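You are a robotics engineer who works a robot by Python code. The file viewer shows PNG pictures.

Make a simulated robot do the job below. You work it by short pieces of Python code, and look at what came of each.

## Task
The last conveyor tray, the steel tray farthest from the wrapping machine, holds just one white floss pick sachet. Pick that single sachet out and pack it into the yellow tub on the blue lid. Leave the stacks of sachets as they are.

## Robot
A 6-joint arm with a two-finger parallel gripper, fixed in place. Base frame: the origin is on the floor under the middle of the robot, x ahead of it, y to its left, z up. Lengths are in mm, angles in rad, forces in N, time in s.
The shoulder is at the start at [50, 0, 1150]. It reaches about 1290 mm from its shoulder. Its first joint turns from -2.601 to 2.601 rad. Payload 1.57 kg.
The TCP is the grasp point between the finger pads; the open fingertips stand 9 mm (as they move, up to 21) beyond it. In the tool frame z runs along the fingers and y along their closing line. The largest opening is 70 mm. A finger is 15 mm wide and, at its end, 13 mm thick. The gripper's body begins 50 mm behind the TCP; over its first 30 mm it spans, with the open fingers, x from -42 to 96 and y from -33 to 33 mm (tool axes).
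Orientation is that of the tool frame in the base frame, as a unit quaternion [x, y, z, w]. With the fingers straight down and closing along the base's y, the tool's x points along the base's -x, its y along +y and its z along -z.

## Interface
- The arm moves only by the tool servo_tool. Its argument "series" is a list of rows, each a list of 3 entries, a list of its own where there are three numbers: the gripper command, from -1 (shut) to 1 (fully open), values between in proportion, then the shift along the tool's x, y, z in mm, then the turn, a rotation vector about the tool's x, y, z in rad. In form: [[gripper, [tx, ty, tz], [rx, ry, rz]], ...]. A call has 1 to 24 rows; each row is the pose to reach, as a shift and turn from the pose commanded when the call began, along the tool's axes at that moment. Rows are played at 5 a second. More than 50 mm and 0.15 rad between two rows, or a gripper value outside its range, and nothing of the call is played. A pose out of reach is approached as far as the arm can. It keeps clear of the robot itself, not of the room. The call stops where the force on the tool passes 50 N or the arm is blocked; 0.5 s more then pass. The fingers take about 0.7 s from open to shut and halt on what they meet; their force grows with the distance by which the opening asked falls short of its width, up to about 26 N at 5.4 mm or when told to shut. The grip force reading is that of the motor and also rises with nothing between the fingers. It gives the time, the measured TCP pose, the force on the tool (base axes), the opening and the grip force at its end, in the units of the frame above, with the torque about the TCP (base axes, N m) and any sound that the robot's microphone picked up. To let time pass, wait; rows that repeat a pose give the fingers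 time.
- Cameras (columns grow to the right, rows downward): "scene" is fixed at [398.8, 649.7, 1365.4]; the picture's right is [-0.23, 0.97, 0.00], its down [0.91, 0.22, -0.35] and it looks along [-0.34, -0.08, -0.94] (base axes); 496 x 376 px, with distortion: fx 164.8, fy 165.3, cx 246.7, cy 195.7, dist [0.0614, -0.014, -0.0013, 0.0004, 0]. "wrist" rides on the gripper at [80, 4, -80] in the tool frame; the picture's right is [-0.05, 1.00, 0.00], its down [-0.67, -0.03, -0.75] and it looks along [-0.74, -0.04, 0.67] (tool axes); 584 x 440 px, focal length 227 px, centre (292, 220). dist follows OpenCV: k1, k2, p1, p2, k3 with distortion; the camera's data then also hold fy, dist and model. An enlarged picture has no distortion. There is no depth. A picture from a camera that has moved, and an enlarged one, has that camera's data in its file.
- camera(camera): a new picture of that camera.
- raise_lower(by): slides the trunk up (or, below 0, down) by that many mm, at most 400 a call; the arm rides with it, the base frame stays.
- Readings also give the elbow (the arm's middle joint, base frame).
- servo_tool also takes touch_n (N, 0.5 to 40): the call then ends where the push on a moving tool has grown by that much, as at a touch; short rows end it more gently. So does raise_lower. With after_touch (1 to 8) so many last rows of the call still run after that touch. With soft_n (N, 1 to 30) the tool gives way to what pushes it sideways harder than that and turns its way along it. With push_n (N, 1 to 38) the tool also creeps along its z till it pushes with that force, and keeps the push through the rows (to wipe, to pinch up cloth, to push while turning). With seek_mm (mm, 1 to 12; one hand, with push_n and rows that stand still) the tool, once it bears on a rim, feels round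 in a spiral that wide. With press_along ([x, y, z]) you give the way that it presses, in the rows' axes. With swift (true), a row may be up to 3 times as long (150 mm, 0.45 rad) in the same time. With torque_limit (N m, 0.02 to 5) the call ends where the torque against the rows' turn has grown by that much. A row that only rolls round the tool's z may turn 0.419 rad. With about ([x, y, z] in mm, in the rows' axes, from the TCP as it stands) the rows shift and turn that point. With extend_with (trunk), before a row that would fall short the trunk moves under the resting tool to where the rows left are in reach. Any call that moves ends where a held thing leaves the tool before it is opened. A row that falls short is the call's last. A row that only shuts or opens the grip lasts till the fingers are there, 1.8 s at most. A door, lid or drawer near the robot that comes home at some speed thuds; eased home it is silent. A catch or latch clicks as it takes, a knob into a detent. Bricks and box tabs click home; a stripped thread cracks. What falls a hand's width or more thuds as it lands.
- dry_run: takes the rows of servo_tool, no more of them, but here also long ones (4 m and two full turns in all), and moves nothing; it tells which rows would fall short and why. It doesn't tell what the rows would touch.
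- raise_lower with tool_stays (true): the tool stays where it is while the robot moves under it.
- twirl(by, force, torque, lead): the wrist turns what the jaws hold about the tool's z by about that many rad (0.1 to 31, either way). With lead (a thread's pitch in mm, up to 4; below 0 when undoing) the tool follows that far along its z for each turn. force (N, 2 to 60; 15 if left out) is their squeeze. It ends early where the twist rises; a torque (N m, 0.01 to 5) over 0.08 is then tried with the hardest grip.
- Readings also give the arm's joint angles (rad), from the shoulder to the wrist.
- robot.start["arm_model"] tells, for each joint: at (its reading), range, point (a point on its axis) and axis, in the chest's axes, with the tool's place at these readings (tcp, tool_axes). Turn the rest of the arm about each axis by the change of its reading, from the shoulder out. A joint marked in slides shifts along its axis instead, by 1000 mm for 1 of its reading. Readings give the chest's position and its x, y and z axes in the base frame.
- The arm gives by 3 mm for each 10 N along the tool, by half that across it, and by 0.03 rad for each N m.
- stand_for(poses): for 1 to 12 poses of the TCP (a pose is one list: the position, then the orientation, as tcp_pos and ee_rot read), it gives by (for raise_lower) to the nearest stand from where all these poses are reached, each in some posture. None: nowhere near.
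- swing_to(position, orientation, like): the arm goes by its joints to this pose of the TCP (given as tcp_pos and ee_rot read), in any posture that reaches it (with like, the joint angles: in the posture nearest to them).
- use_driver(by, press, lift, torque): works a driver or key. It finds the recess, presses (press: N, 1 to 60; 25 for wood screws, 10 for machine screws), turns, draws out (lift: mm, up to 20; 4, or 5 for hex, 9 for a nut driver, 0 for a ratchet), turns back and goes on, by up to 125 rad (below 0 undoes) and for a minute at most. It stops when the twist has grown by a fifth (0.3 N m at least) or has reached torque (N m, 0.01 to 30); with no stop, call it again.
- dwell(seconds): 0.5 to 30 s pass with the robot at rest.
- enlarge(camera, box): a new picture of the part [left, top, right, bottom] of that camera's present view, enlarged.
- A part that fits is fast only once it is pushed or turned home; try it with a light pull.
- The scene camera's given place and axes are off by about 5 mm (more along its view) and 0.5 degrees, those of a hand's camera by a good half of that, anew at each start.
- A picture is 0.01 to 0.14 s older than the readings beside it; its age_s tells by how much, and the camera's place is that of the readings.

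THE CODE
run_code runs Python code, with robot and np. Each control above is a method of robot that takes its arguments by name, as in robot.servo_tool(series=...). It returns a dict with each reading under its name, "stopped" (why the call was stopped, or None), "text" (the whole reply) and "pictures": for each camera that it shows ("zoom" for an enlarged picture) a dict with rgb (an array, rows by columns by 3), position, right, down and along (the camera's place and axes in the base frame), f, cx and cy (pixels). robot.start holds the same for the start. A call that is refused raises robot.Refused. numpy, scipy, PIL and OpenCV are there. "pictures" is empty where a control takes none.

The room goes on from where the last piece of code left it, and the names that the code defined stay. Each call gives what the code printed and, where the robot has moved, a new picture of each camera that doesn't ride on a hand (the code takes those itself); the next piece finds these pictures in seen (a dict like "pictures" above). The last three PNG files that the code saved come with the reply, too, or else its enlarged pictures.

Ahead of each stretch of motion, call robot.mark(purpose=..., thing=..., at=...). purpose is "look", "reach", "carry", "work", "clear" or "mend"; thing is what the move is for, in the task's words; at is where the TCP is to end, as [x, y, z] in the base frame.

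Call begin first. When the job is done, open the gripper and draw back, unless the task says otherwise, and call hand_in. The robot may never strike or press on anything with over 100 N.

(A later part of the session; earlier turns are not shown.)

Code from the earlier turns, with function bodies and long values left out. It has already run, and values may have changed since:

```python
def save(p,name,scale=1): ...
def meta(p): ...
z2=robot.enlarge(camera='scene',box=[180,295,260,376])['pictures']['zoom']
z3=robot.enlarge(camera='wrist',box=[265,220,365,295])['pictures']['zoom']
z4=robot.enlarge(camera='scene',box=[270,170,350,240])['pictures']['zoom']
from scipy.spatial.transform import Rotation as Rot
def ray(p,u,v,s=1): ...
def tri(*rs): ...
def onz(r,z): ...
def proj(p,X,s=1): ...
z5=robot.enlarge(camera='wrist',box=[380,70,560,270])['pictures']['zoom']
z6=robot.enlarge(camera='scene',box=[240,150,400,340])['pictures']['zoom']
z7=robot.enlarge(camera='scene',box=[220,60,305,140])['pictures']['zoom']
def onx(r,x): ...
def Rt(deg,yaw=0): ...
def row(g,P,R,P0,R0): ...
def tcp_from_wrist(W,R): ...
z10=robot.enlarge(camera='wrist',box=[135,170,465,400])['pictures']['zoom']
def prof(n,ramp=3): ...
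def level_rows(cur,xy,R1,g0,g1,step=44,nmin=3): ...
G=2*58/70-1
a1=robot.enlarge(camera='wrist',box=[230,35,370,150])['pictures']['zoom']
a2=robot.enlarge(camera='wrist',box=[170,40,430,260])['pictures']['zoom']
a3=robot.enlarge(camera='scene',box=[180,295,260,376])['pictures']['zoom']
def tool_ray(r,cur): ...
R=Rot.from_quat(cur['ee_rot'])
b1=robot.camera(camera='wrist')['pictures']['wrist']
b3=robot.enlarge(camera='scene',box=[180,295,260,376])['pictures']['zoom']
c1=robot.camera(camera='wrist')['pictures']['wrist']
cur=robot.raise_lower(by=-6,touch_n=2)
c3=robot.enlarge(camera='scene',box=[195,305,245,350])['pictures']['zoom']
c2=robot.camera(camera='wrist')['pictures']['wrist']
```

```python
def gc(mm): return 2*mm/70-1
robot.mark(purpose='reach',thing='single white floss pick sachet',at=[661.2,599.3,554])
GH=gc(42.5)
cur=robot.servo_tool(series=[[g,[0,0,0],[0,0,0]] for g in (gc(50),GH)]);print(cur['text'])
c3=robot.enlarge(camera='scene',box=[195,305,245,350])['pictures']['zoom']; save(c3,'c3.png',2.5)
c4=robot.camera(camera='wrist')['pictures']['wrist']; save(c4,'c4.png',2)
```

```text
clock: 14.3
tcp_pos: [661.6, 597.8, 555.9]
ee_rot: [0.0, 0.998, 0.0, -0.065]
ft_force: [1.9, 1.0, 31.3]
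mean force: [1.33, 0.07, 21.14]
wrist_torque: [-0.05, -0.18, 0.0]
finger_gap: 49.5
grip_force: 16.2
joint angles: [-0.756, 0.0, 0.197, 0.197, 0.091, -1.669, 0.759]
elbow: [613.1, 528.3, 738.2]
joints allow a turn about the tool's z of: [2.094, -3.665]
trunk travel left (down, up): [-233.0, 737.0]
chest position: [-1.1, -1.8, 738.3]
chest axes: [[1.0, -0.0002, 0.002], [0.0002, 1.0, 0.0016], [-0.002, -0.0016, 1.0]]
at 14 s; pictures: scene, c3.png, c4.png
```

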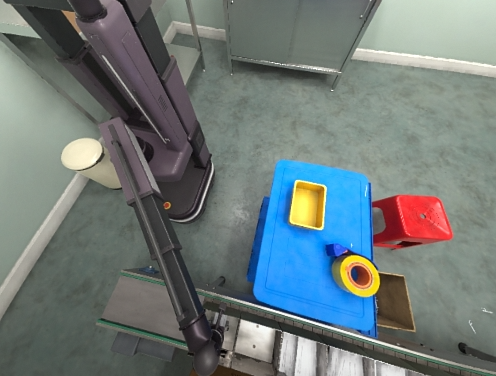

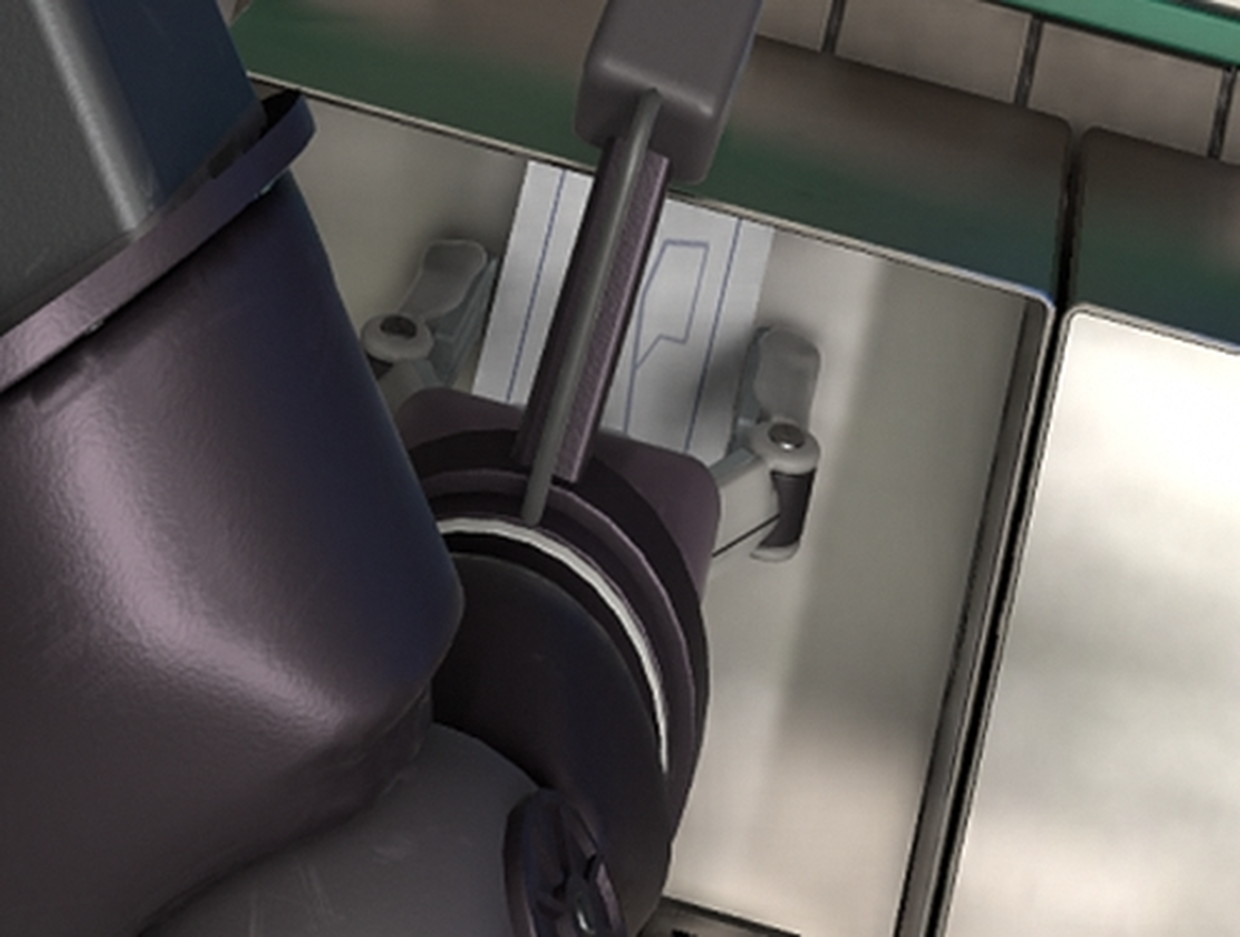

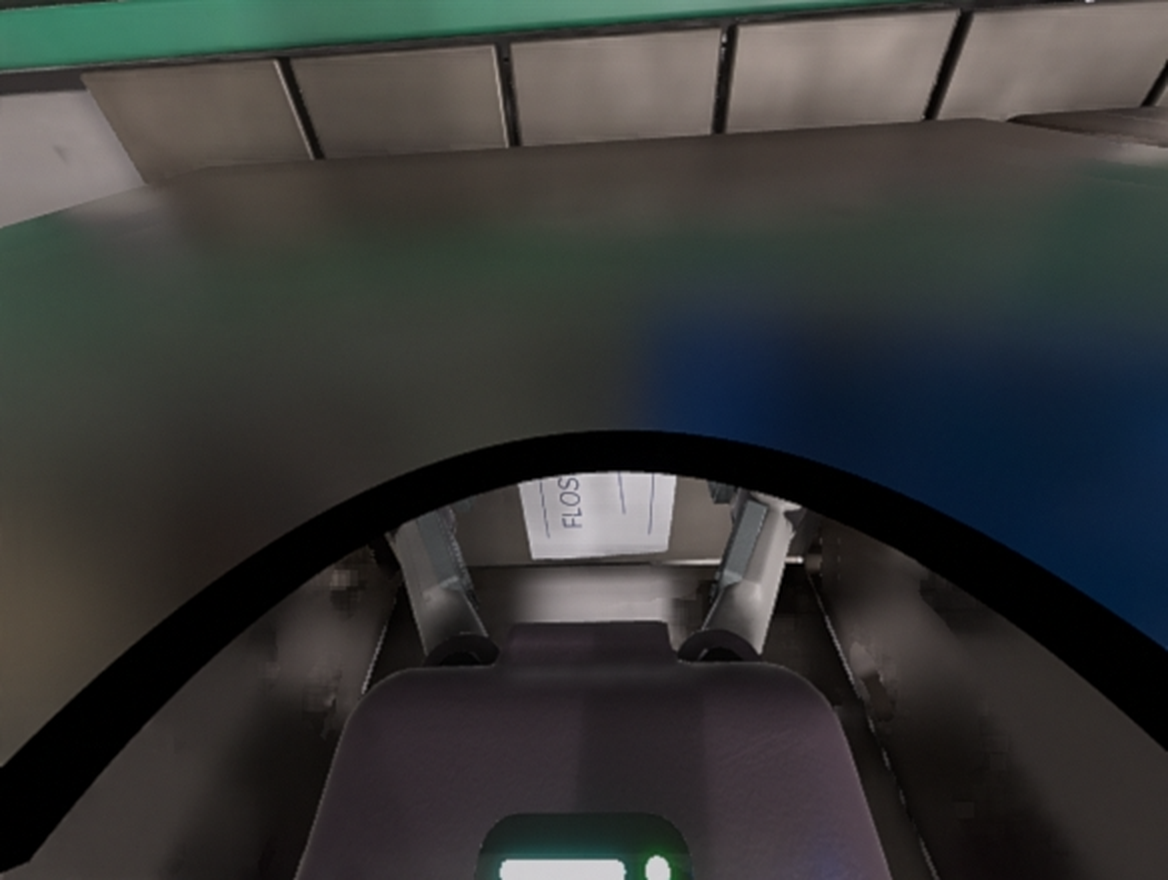

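```python
cur=robot.raise_lower(by=2.2);print(cur['text'])
c3=robot.enlarge(camera='scene',box=[195,305,245,350])['pictures']['zoom']; save(c3,'c3.png',2.5)
c4=robot.camera(camera='wrist')['pictures']['wrist']; save(c4,'c4.png',2)
```

```text
clock: 14.8
tcp_pos: [661.6, 597.9, 556.4]
ee_rot: [0.0, 0.998, 0.0, -0.066]
ft_force: [1.0, -0.9, 21.0]
wrist_torque: [0.02, -0.19, 0.0]
finger_gap: 48.1
grip_force: 21.2
joint angles: [-0.754, 0.0, 0.197, 0.197, 0.091, -1.67, 0.759]
elbow: [616.3, 531.5, 741.7]
trunk travel left (down, up): [-235.0, 735.0]
chest position: [-1.8, 0.3, 739.0]
chest axes: [[1.0, -0.0001, 0.0013], [0.0001, 1.0, 0.0011], [-0.0013, -0.0011, 1.0]]
at 15 s; pictures: scene, c3.png, c4.png
```

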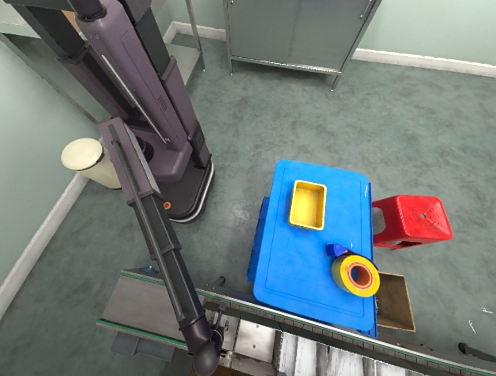

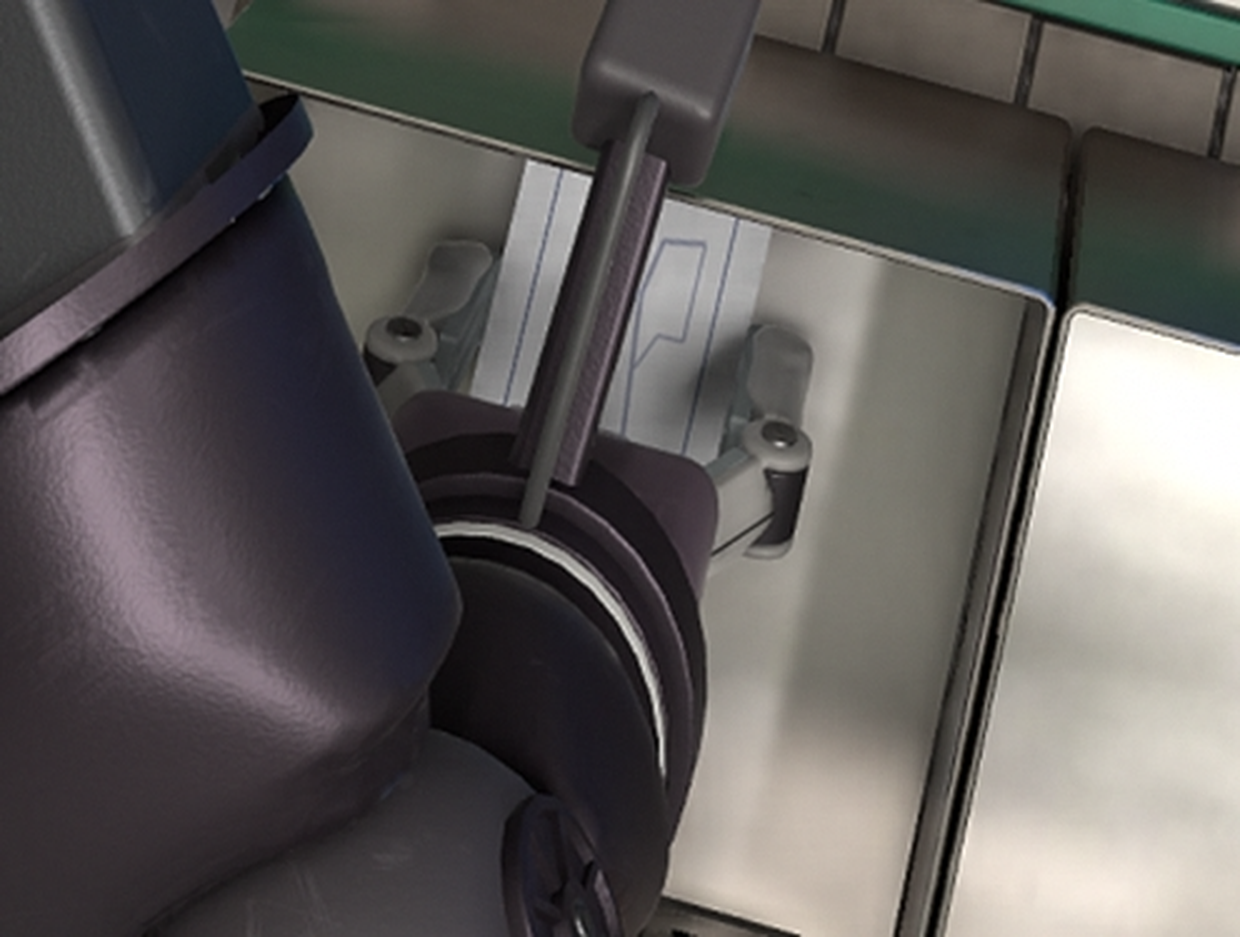

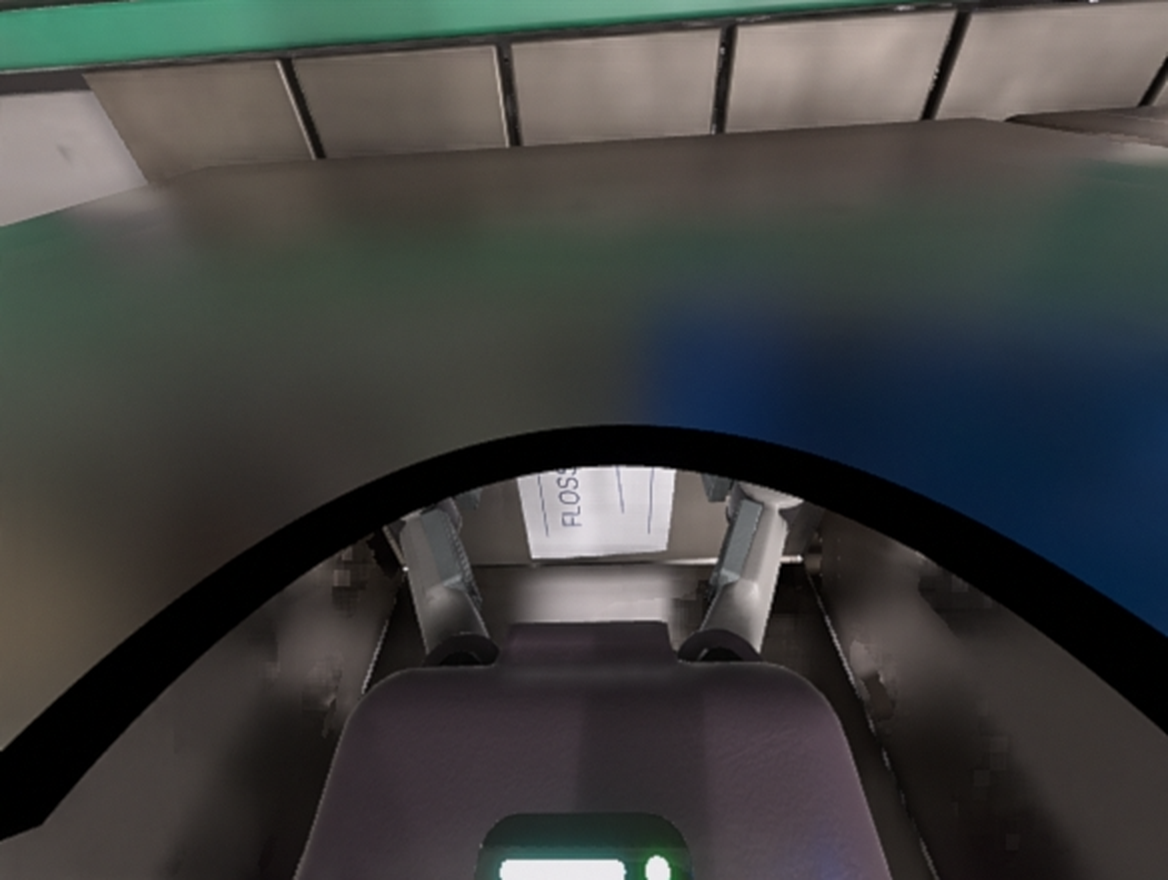

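```python
robot.mark(purpose='carry',thing='single white floss pick sachet',at=[155,836,720])
cur=robot.raise_lower(by=40);print(cur['text'])
c3=robot.enlarge(camera='scene',box=[195,305,245,350])['pictures']['zoom']; save(c3,'c3.png',2.5)
d1=robot.enlarge(camera='wrist',box=[170,100,430,295])['pictures']['zoom']; save(d1,'d1.png',2)
```

```text
clock: 15.9
tcp_pos: [662.4, 598.7, 595.2]
ee_rot: [0.0, 0.998, -0.001, -0.067]
ft_force: [-0.1, 0.1, -0.5]
wrist_torque: [0.0, 0.05, 0.02]
finger_gap: 48.1
grip_force: 25.4
joint angles: [-0.756, 0.0, 0.197, 0.197, 0.093, -1.67, 0.759]
elbow: [613.3, 529.6, 778.7]
trunk travel left (down, up): [-275.0, 695.0]
chest position: [0.1, -1.2, 780.1]
chest axes: [[1.0, -0.0001, 0.0], [0.0001, 1.0, -0.0001], [0.0, 0.0001, 1.0]]
at 16 s; pictures: scene, c3.png, d1.png
```

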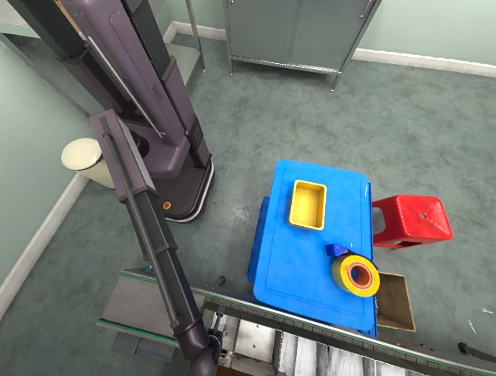

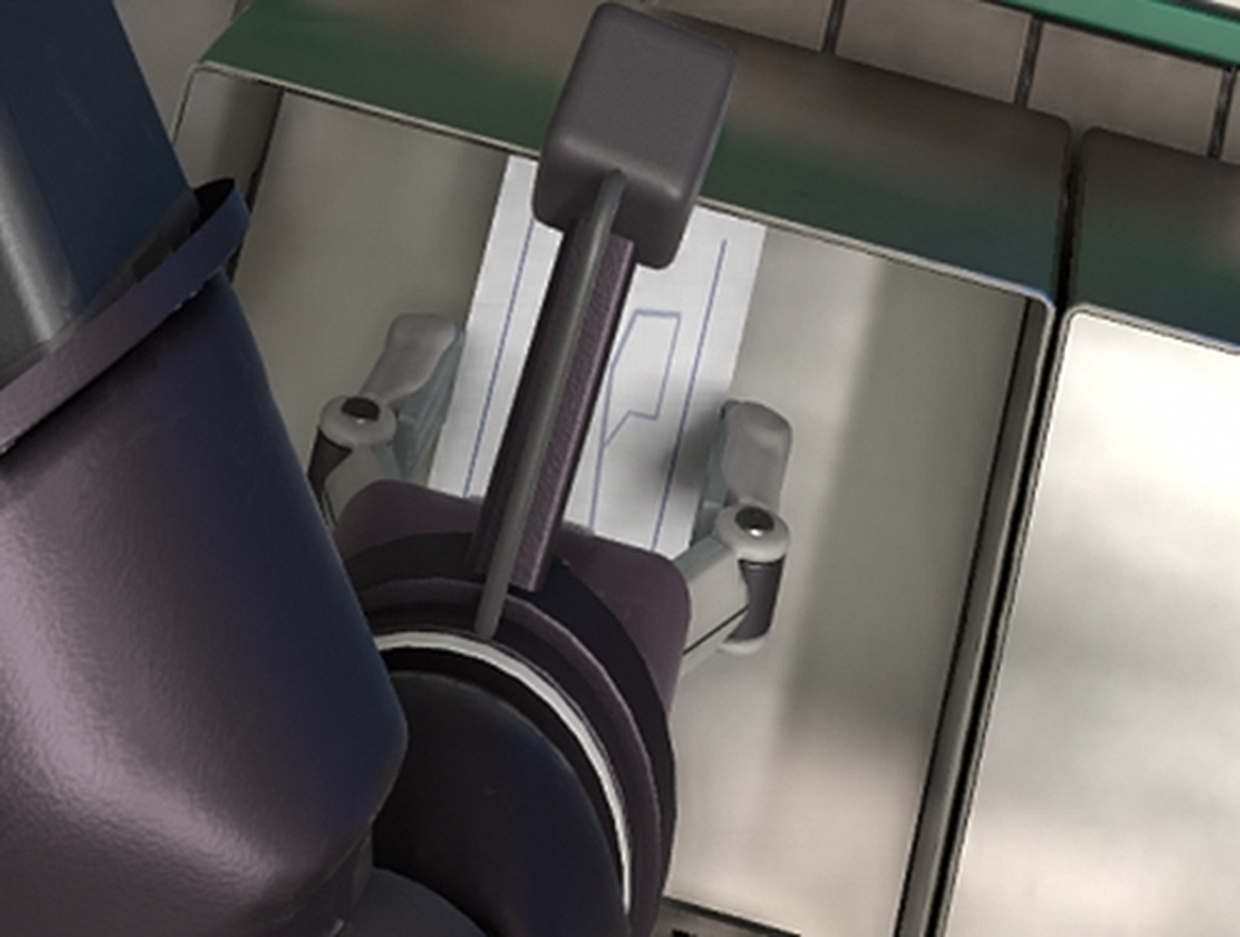

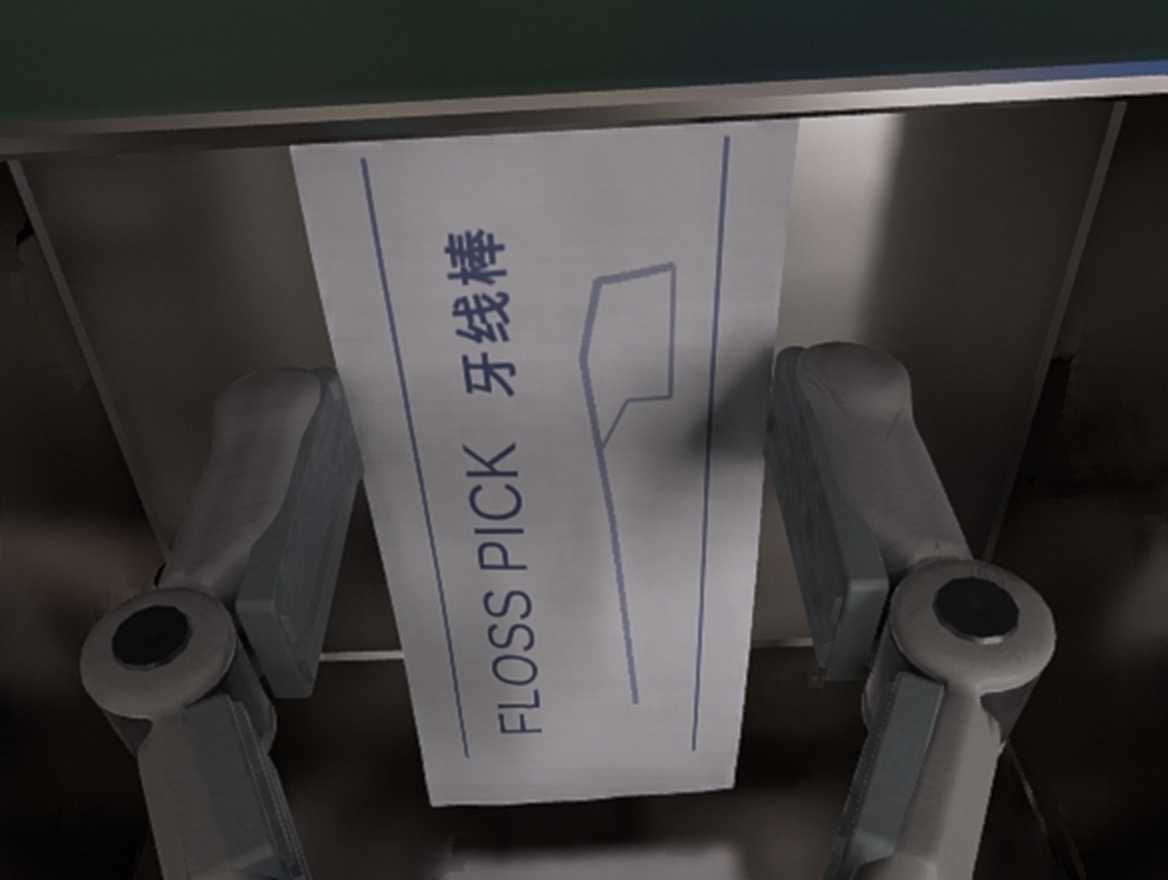

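```python
cur=robot.raise_lower(by=215);print(cur['text'])
e1=robot.camera(camera='wrist')['pictures']['wrist']; save(e1,'e1.png',2)
from scipy.optimize import least_squares
obs={
 'NL':[(z2,385,157,2.5),(z3,167,515,2),(a1,146,142,2),(a2,0,213,2)],
 'NR':[(z2,863,290,2.5),(z3,690,499,2),(a1,930,88,2),(a2,1132,149,2)],
 'FR':[(z2,748,846,2.5),(z3,669,717,2),(a1,878,791,2),(b1,915,812,2)],
 'FL':[(z2,235,692,2.5),(z3,205,728,2),(a1,250,820,2)],
 'sFL':[(z2,485,547,2.5),(a1,471,649,2),(a2,495,600,2),(b1,537,506,2)],
 'sFR':[(z2,629,587,2.5),(a1,644,638,2),(a2,656,588,2),(b1,658,499,2)],
 'tip':[(z2,601,493,2.5),(a1,586,553,2),(a2,605,525,2),(b1,619,461,2)],
 'head':[(z2,670,257,2.5),(a1,594,253,2),(a2,615,264,2)],
 'mark':[(z6,783,477,2.5),(z5,871,524,2)],
 'tab':[(z6,755,585,2.5),(z5,712,757,2)],
 'kL':[(a3,385,441,2.5),(a2,132,833,2)],'kR':[(a3,683,527,2.5),(a2,1005,805,2)],
 'kL2':[(b3,464,338,2.5),(b1,374,496,2)],'kR2':[(b3,716,409,2.5),(b1,810,483,2)],
}
def adj(p,x):
    sc=abs(p['position'][2]-1365.4)<1; q=x[:6] if sc else x[6:12]
    M=np.c_[p['right'],p['down'],p['along']]; M2=M@Rot.from_rotvec(q[3:]).as_matrix()
    d=dict(p);d['position']=p['position']+M@q[:3];d['right'],d['down'],d['along']=M2.T;return d
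names=list(obs);X0=np.array([tri(*[ray(*o) for o in obs[n]])[0] for n in names])
sig=np.array([5,5,8,.009,.009,.009,3,3,4,.005,.005,.005])
def res(x):
    r=[x[:12]/sig]
    for n,X in zip(names,x[12:].reshape(-1,3)):
        for p,u,v,s in obs[n]:
            o,d=ray(adj(p,x),u,v,s);r.append(np.cross(X-o,d)/0.9)
    # knuckles at the start, seen by the scene camera
    for a,b in [((314,512),(112,355)),((623,568),(1037,325))]:
        X=onx(ray(adj(z10,x),*b,2),27.9-10)+[20,0,0];o,d=ray(adj(z7,x),*a,2);r.append(np.cross(X-o,d)/2)
    return np.concatenate(r)
sol=least_squares(res,np.r_[np.zeros(12),X0.ravel()]);xa=sol.x;print(sol.cost,np.round(xa[:12],4).tolist())
for n,X in zip(names,xa[12:].reshape(-1,3)):print(n,X)
Z4,Z5=adj(z4,xa),adj(z5,xa)
for z in (745,750,755,760):
    print(z,'scene inner L,R,N,F',[onz(ray(Z4,*a,2),z)[:2] for a in [(331,340),(641,390),(505,147),(470,593)]])
    print(z,'wrist inner L,R,N,F',[onz(ray(Z5,*a,2),z)[:2] for a in [(456,380),(810,370),(760,149),(510,593)]])
```

```text
clock: 18.8
tcp_pos: [661.9, 598.9, 811.7]
ee_rot: [0.0, 0.998, -0.001, -0.067]
ft_force: [-0.6, -0.1, -0.2]
wrist_torque: [0.0, -0.01, -0.04]
finger_gap: 48.1
grip_force: 25.4
joint angles: [-0.756, 0.0, 0.197, 0.197, 0.093, -1.67, 0.759]
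elbow: [612.4, 529.7, 994.6]
trunk travel left (down, up): [-490.0, 480.0]
chest position: [0.6, -0.3, 994.6]
chest axes: [[1.0, -0.0001, 0.0001], [0.0001, 1.0, -0.0001], [-0.0001, 0.0001, 1.0]]
8.262608405792324 [-1.1901, 2.4711, -4.3134, -0.0075, 0.0055, 0.0037, 0.2878, 1.4504, 2.3357, 0.0036, -0.002, 0.0029]
NL [609.1 526.2 643.4]
NR [609.4 675.1 643.8]
FR [742.1 675.1 642.8]
FL [741.3 525.5 643. ]
sFL [732.4 575.8 548.1]
sFR [732.8 624.1 545.6]
tip [709.9 608.7 547.6]
head [641.8 612.9 550.7]
mark [ 269.1 1033.4  696.7]
tab [357.6 979.7 758.9]
kL [647.  559.9 722.4]
kR [646.5 639.7 723.4]
kL2 [658.1 559.2 610.8]
kR2 [658.4 640.  610.7]
745 scene inner L,R,N,F [array([162.5, 787.6]), array([155.9, 900.5]), array([ 69.7, 842.6]), array([244.3, 847.3])]
745 wrist inner L,R,N,F [array([150.1, 790.3]), array([153.2, 908.3]), array([ 78.6, 849.3]), array([254.4, 849.8])]
750 scene inner L,R,N,F [array([164.4, 786.5]), array([157.9, 898.5]), array([ 72.4, 841.1]), array([245.6, 845.8])]
750 wrist inner L,R,N,F [array([146.7, 787.2]), array([149.8, 903.3]), array([ 76.4, 845.2]), array([249.4, 845.7])]
755 scene inner L,R,N,F [array([166.3, 785.4]), array([159.9, 896.5]), array([ 75.1, 839.5]), array([246.9, 844.2])]
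755 wrist inner L,R,N,F [array([143.4, 784.1]), array([146.4, 898.2]), array([ 74.3, 841.1]), array([244.3, 841.6])]
760 scene inner L,R,N,F [array([168.3, 784.3]), array([161.8, 894.5]), array([ 77.7, 838. ]), array([248.2, 842.6])]
760 wrist inner L,R,N,F [array([140. , 781.1]), array([143. , 893.1]), array([ 72.1, 837. ]), array([239.2, 837.5])]
at 19 s; pictures: scene, e1.png
```

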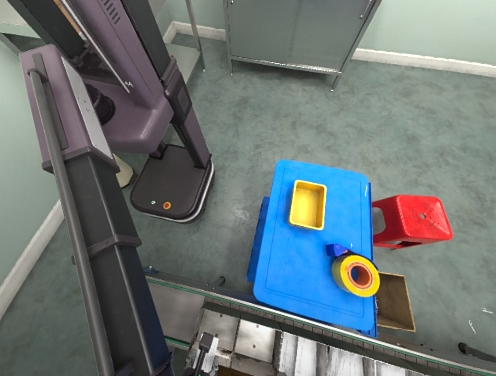

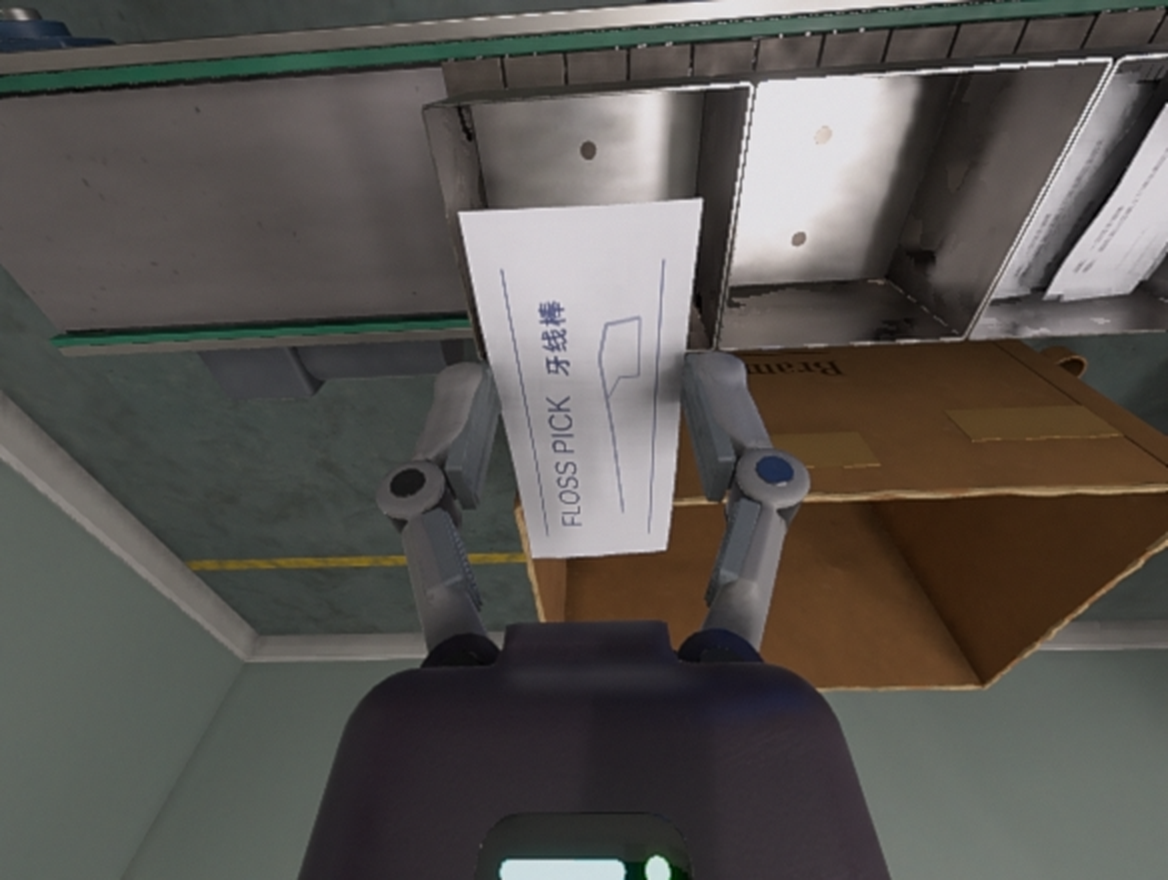

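```python
R=Rot.from_quat(cur['ee_rot'])
rows=level_rows(cur,[148,841.5],R,GH,GH,step=38)
t=robot.dry_run(series=rows)['text'];print(len(rows),t)
if 'every row' in t:
    robot.mark(purpose='carry',thing='single white floss pick sachet',at=[148,841.5,718])
    cur=robot.servo_tool(series=rows);print(cur['text'])
    f1=robot.camera(camera='wrist')['pictures']['wrist']; save(f1,'f1.png',2)
    f2=robot.enlarge(camera='scene',box=[270,170,350,240])['pictures']['zoom']; save(f2,'f2.png',2)
```

```text
18 would fall short: row 14, 15, 16, 17, 18 (row 14: the arm can't take that pose from this posture; short by 39.0 mm and 0.0 rad; no clear posture reaches the last pose from here; it does with the tool turned by [0.192, -0.192, -0.017] rad about the base axes; with extend_with the robot looks for a place from which the rows are in reach)
at 19 s; pictures: scene
```

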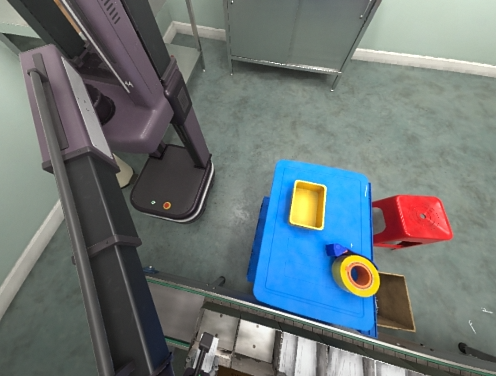

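```python
def with_dz(rows,dz,R):
    L=np.linalg.norm(rows[-1][1])
    return [[g,(np.array(t)+R.inv().apply([0,0,dz*np.linalg.norm(t)/L])).tolist(),r] for g,t,r in rows]
ok=[dz for dz in np.arange(-5,5.1,0.5) if 'every row' in robot.dry_run(series=with_dz(rows,dz,R))['text']]
print(ok)
if ok:
    robot.mark(purpose='carry',thing='single white floss pick sachet',at=[148,841.5,718])
    cur=robot.servo_tool(series=with_dz(rows,float(np.mean(ok)),R));print(cur['text'])
    f1=robot.camera(camera='wrist')['pictures']['wrist']; save(f1,'f1.png',2)
    f2=robot.enlarge(camera='scene',box=[270,170,350,240])['pictures']['zoom']; save(f2,'f2.png',2)
```

```text
[np.float64(-5.0), np.float64(-4.5), np.float64(-4.0), np.float64(-3.5), np.float64(-3.0), np.float64(-2.5)]
clock: 21.0
tcp_pos: [426.0, 709.6, 810.5]
ee_rot: [0.0, 0.998, -0.001, -0.067]
ft_force: [0.7, 0.6, 0.7]
wrist_torque: [0.01, -0.01, 0.01]
finger_gap: 48.1
grip_force: 25.5
joint angles: [-1.054, 0.0, 0.168, 0.168, 0.117, -1.639, 1.058]
elbow: [402.4, 623.2, 992.6]
out of reach, approached as far as the arm can: row 9 (row 9: the arm can't take that pose from this posture; short by 26.0 mm and 0.0 rad)
joints allow a turn about the tool's z of: [1.92, -4.014]
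trunk travel left (down, up): [-490.0, 480.0]
chest position: [0.8, -0.4, 994.6]
chest axes: [[1.0, -0.0001, -0.0001], [0.0001, 1.0, 0.0], [0.0001, 0.0, 1.0]]
at 21 s; pictures: scene, f1.png, f2.png
```

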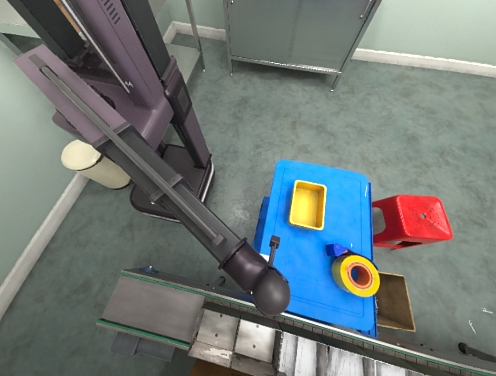

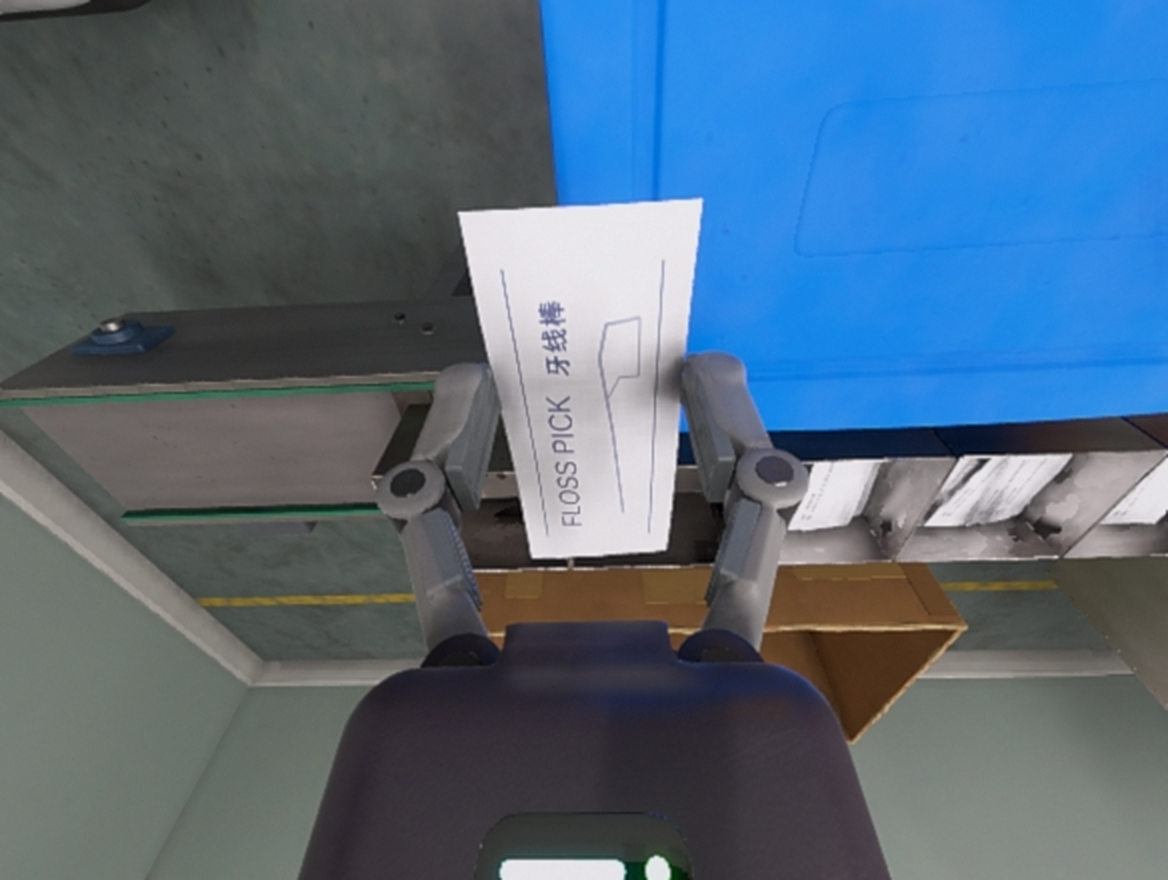

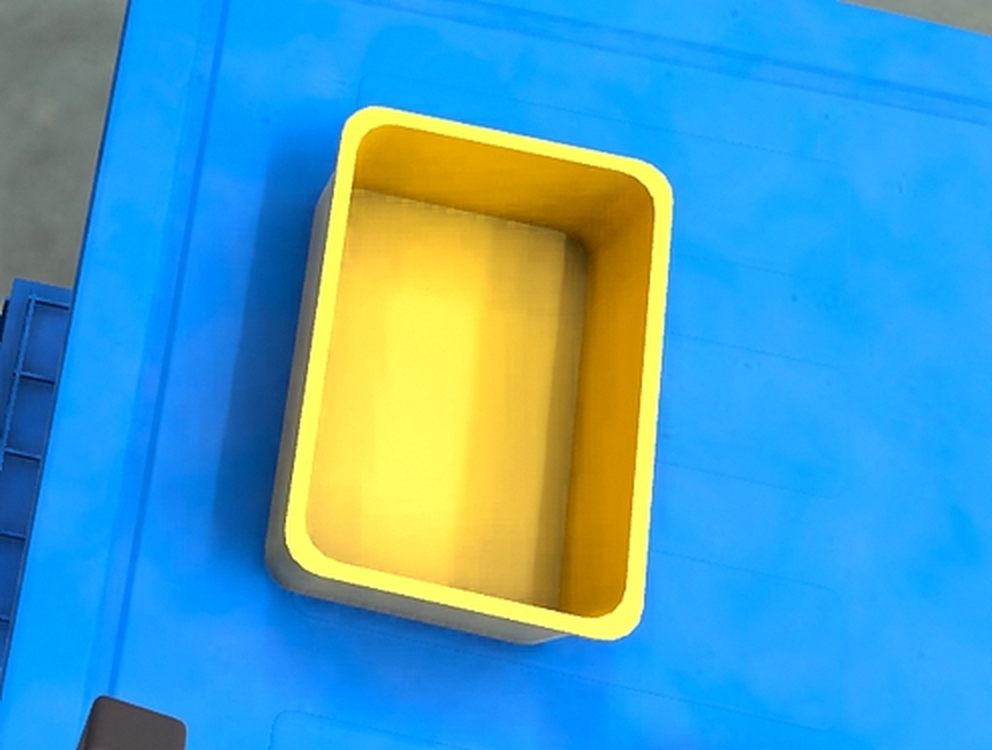

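```python
R=Rot.from_quat(cur['ee_rot'])
rows=level_rows(cur,[148,841.5],R,GH,GH,step=38)
def with_dz2(rows,d0,d1,R):
    L=np.linalg.norm(rows[-1][1])
    return [[g,(np.array(t)+R.inv().apply([0,0,d0+(d1-d0)*np.linalg.norm(t)/L])).tolist(),r] for g,t,r in rows]
for k in (1,len(rows)//2,len(rows)):
    print(k,[float(dz) for dz in np.arange(-6,6.1,0.25) if 'every row' in robot.dry_run(series=with_dz2(rows[:k],0,dz,R))['text']])
```

```text
1 [-3.25, -3.0, -2.75, -2.5, -2.25, -2.0, -1.75, -1.5, -1.25, -1.0, -0.75, -0.5, -0.25, 0.0, 0.25, 0.5, 0.75, 1.0, 1.25, 1.5]
5 [-3.75, -3.5, -3.25, -3.0, -2.75, -2.5, -2.25, -2.0, -1.75, -1.5, -1.25, -1.0, -0.75, -0.5, -0.25, 0.0, 0.25, 0.5, 0.75]
11 [-5.25, -5.0, -4.75, -4.5, -4.25, -4.0, -3.75, -3.5, -3.25, -3.0, -2.75, -2.5, -2.25, -2.0, -1.75, -1.5, -1.25, -1.0, -0.75, -0.5]
at 21 s; pictures: scene
```

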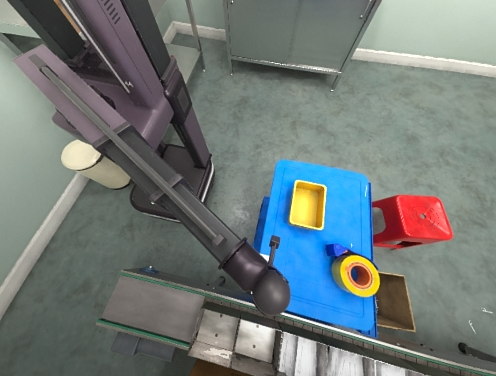

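```python
robot.mark(purpose='carry',thing='single white floss pick sachet',at=[148,841.5,718])
try:
    cur=robot.swing_to(position=[148,841.5,810.4],orientation=R.as_quat().tolist(),like=[-1.425,0,0.185,0.185,0.133,-1.59,1.427]);print(cur['text'])
    f1=robot.camera(camera='wrist')['pictures']['wrist']; save(f1,'f1.png',2)
    f2=robot.enlarge(camera='scene',box=[270,160,350,240])['pictures']['zoom']; save(f2,'f2.png',2)
except robot.Refused as e: print('refused',e)
```

```text
clock: 23.4
tcp_pos: [147.5, 842.4, 811.6]
ee_rot: [0.0, 0.998, 0.0, -0.067]
ft_force: [0.0, 0.3, 0.3]
wrist_torque: [0.01, -0.02, -0.02]
finger_gap: 48.1
grip_force: 25.3
joint angles: [-1.426, 0.0, 0.185, 0.185, 0.134, -1.592, 1.428]
elbow: [160.5, 743.8, 995.9]
trunk travel left (down, up): [-490.0, 480.0]
chest position: [0.6, -0.3, 994.6]
chest axes: [[1.0, 0.0, 0.0001], [0.0, 1.0, -0.0001], [-0.0001, 0.0001, 1.0]]
at 23 s; pictures: scene, f1.png, f2.png
```

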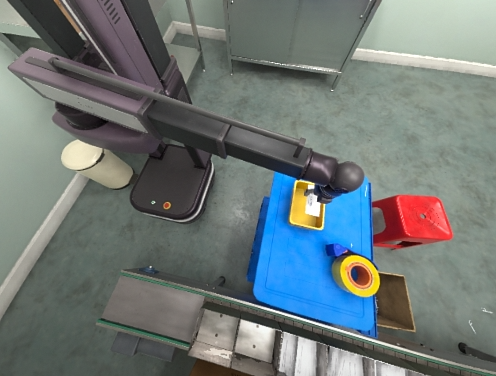

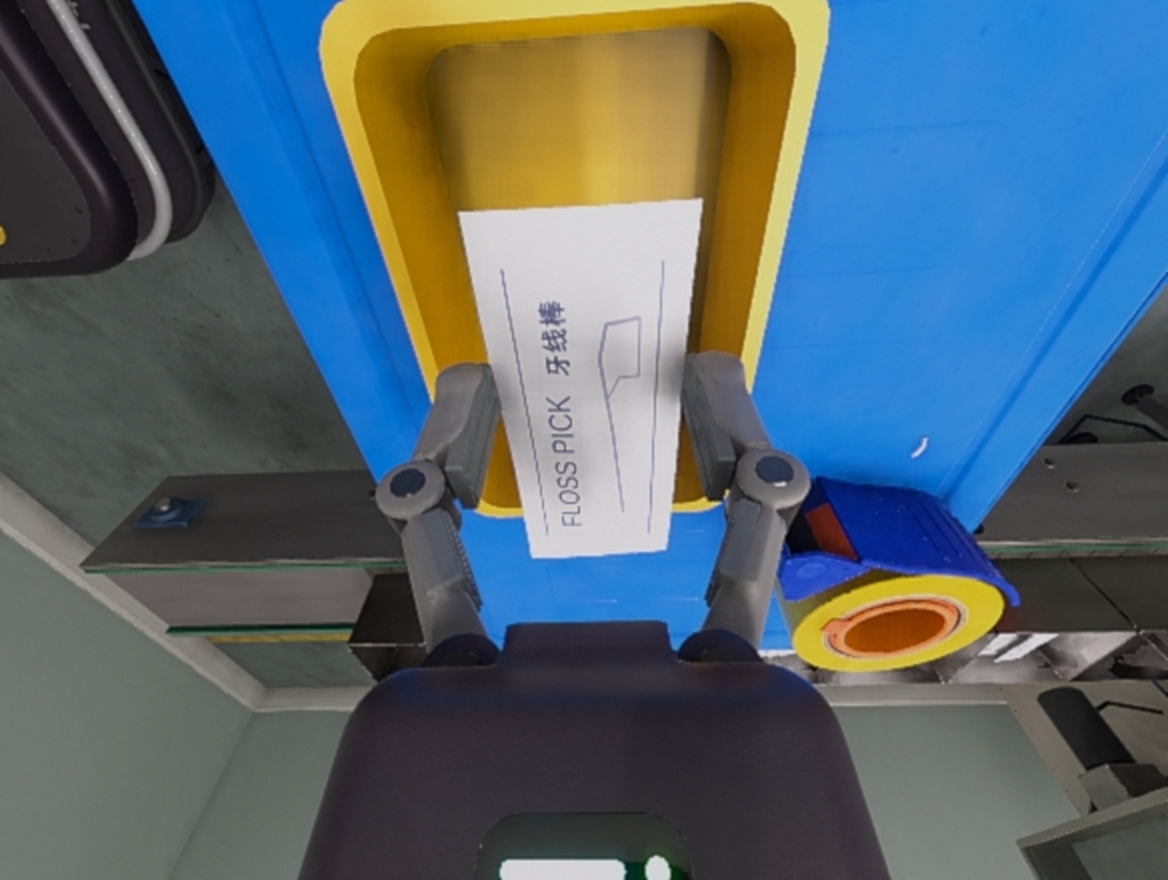

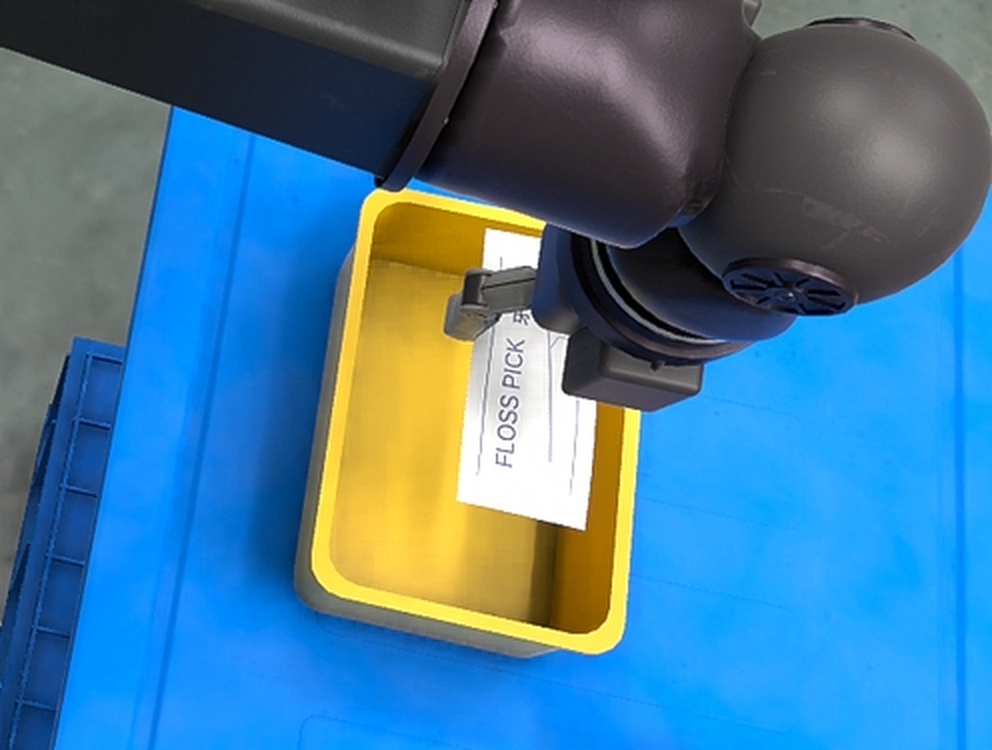

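```python
F1=adj(f1,xa)
print('rim',[onz(ray(F1,*a,2),754) for a in [(358,100),(436,360),(793,70),(742,350),(570,15),(500,506),(690,500)]])
print('mark',*tri(ray(F1,922,448,2),ray(Z5,871,524,2),ray(adj(z6,xa),783,477,2.5)))
for z in (695,700,705): print(z,[onz(ray(F1,*a,2),z) for a in [(428,95),(730,75),(570,36)]],onz(ray(Z5,700,290,2),z),onz(ray(Z4,470,211,2),z))
print('sachet',[onz(ray(F1,*a,2),797) for a in [(458,212),(703,198),(531,558),(667,549)]])
```

```text
rim [array([ 86.7, 786.2, 754. ]), array([163.2, 786. , 754. ]), array([ 86.8, 896.6, 754. ]), array([164.7, 897.1, 754. ]), array([ 73.7, 842.1, 754. ]), array([243.6, 795.5, 754. ]), array([243.5, 886. , 754. ])]
mark [ 269.  1033.8  696.2] [0.4, 0.7, 0.8]
695 [array([ 88.7, 787.7, 695. ]), array([ 89. , 895.3, 695. ]), array([ 75.7, 840. , 695. ])] [150.1 897.4 695. ] [ 75.  846.9 695. ]
700 [array([ 88.6, 789.2, 700. ]), array([ 88.9, 894.1, 700. ]), array([ 75.9, 840.2, 700. ])] [147.3 893.2 700. ] [ 77.5 845.5 700. ]
705 [array([ 88.4, 790.6, 705. ]), array([ 88.7, 892.9, 705. ]), array([ 76. , 840.3, 705. ])] [144.4 889.  705. ] [ 79.9 844.  705. ]
sachet [array([104.7, 817.7, 797. ]), array([104.7, 868.3, 797. ]), array([225.6, 817.1, 797. ]), array([222.2, 868.3, 797. ])]
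at 23 s; pictures: none, as the robot has not moved
```

```python
robot.mark(purpose='carry',thing='single white floss pick sachet',at=[148,842,717])
cur=robot.raise_lower(by=-83);print(cur['tcp_pos'],cur['ft_force'],cur['finger_gap'],cur['stopped'])
if not cur['stopped'] and abs(cur['ft_force'][2])<2:
    cur=robot.raise_lower(by=-20,touch_n=2);print(cur['text'])
g1=robot.camera(camera='wrist')['pictures']['wrist']; save(g1,'g1.png',2)
g2=robot.enlarge(camera='scene',box=[270,160,350,240])['pictures']['zoom']; save(g2,'g2.png',2)
```

```text
[146.8, 842.3, 726.4] [0.2, -0.3, 0.1] 48.1 None
clock: 26.8
tcp_pos: [147.7, 842.1, 709.7]
ee_rot: [0.0, 0.998, 0.0, -0.067]
ft_force: [0.3, 0.1, 3.8]
wrist_torque: [0.04, -0.05, 0.02]
finger_gap: 48.1
grip_force: 25.4
joint angles: [-1.426, 0.0, 0.185, 0.185, 0.133, -1.59, 1.426]
elbow: [157.2, 741.8, 893.1]
trunk travel left (down, up): [-389.0, 581.0]
chest position: [-0.5, -0.4, 892.6]
chest axes: [[1.0, 0.0, 0.0002], [0.0, 1.0, 0.0002], [-0.0002, -0.0002, 1.0]]
stopped: the force on the tool changed by as much as was asked; the commanded pose is now the measured one
at 27 s; pictures: scene, g1.png, g2.png
```

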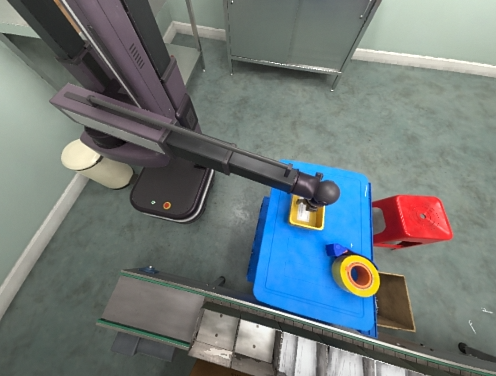

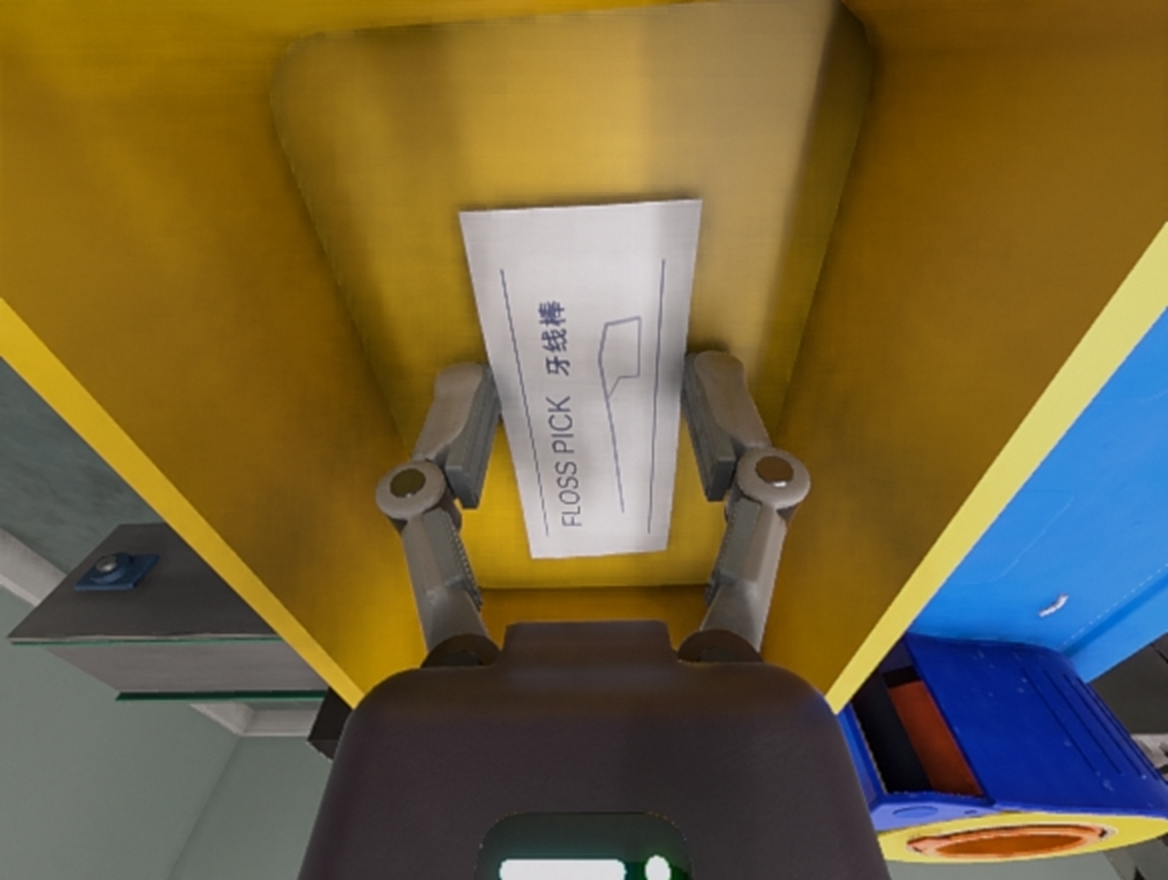

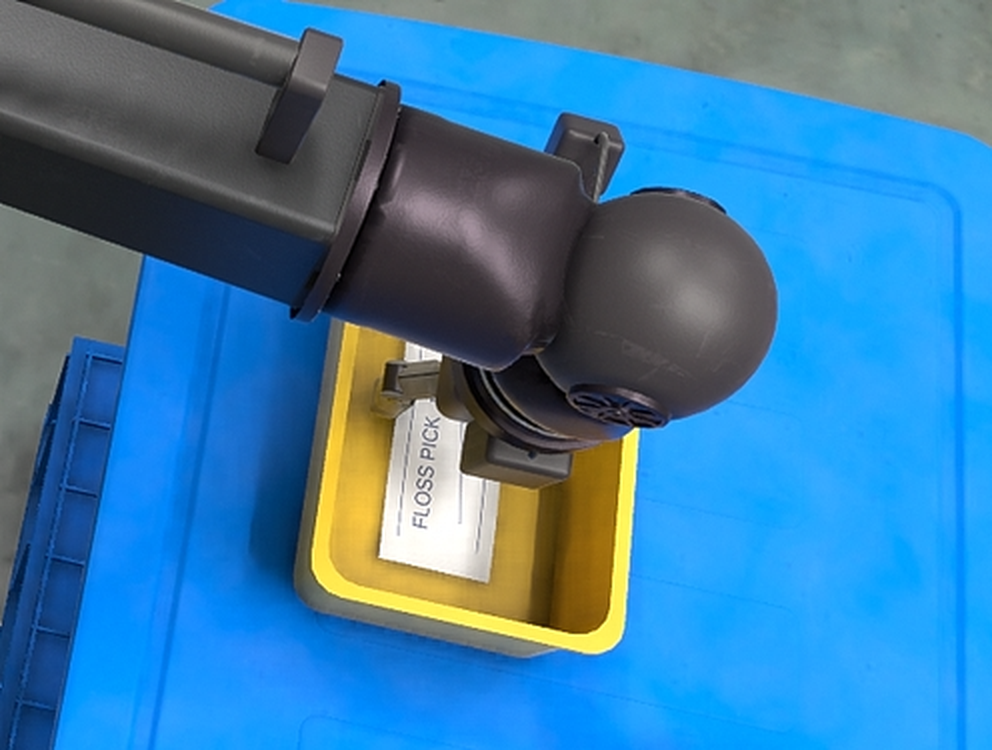

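```python
robot.mark(purpose='clear',thing='single white floss pick sachet',at=[148,842,870])
cur=robot.servo_tool(series=[[gc(58),[0,0,0],[0,0,0]]]);print(cur['finger_gap'],cur['ft_force'],cur['grip_force'],cur['stopped'])
if cur['finger_gap']>53:
    cur=robot.raise_lower(by=160);print(cur['text'])
h1=robot.camera(camera='wrist')['pictures']['wrist']; save(h1,'h1.png',2)
h2=robot.enlarge(camera='scene',box=[270,170,350,240])['pictures']['zoom']; save(h2,'h2.png',2)
h3=robot.enlarge(camera='scene',box=[170,280,330,376])['pictures']['zoom']; save(h3,'h3.png',2)
```

```text
57.9 [0.1, -0.8, 0.0] 0.0 None
clock: 29.6
tcp_pos: [148.1, 841.7, 869.1]
ee_rot: [0.0, 0.998, 0.0, -0.067]
ft_force: [0.0, -0.6, 0.3]
wrist_torque: [-0.02, 0.0, 0.02]
finger_gap: 57.9
grip_force: 0.1
joint angles: [-1.426, 0.0, 0.185, 0.185, 0.133, -1.59, 1.428]
elbow: [157.5, 743.4, 1053.5]
trunk travel left (down, up): [-549.0, 421.0]
chest position: [0.5, 0.4, 1054.3]
chest axes: [[1.0, 0.0, 0.0002], [0.0, 1.0, -0.0001], [-0.0002, 0.0001, 1.0]]
at 30 s; pictures: scene, h1.png, h2.png, h3.png
```

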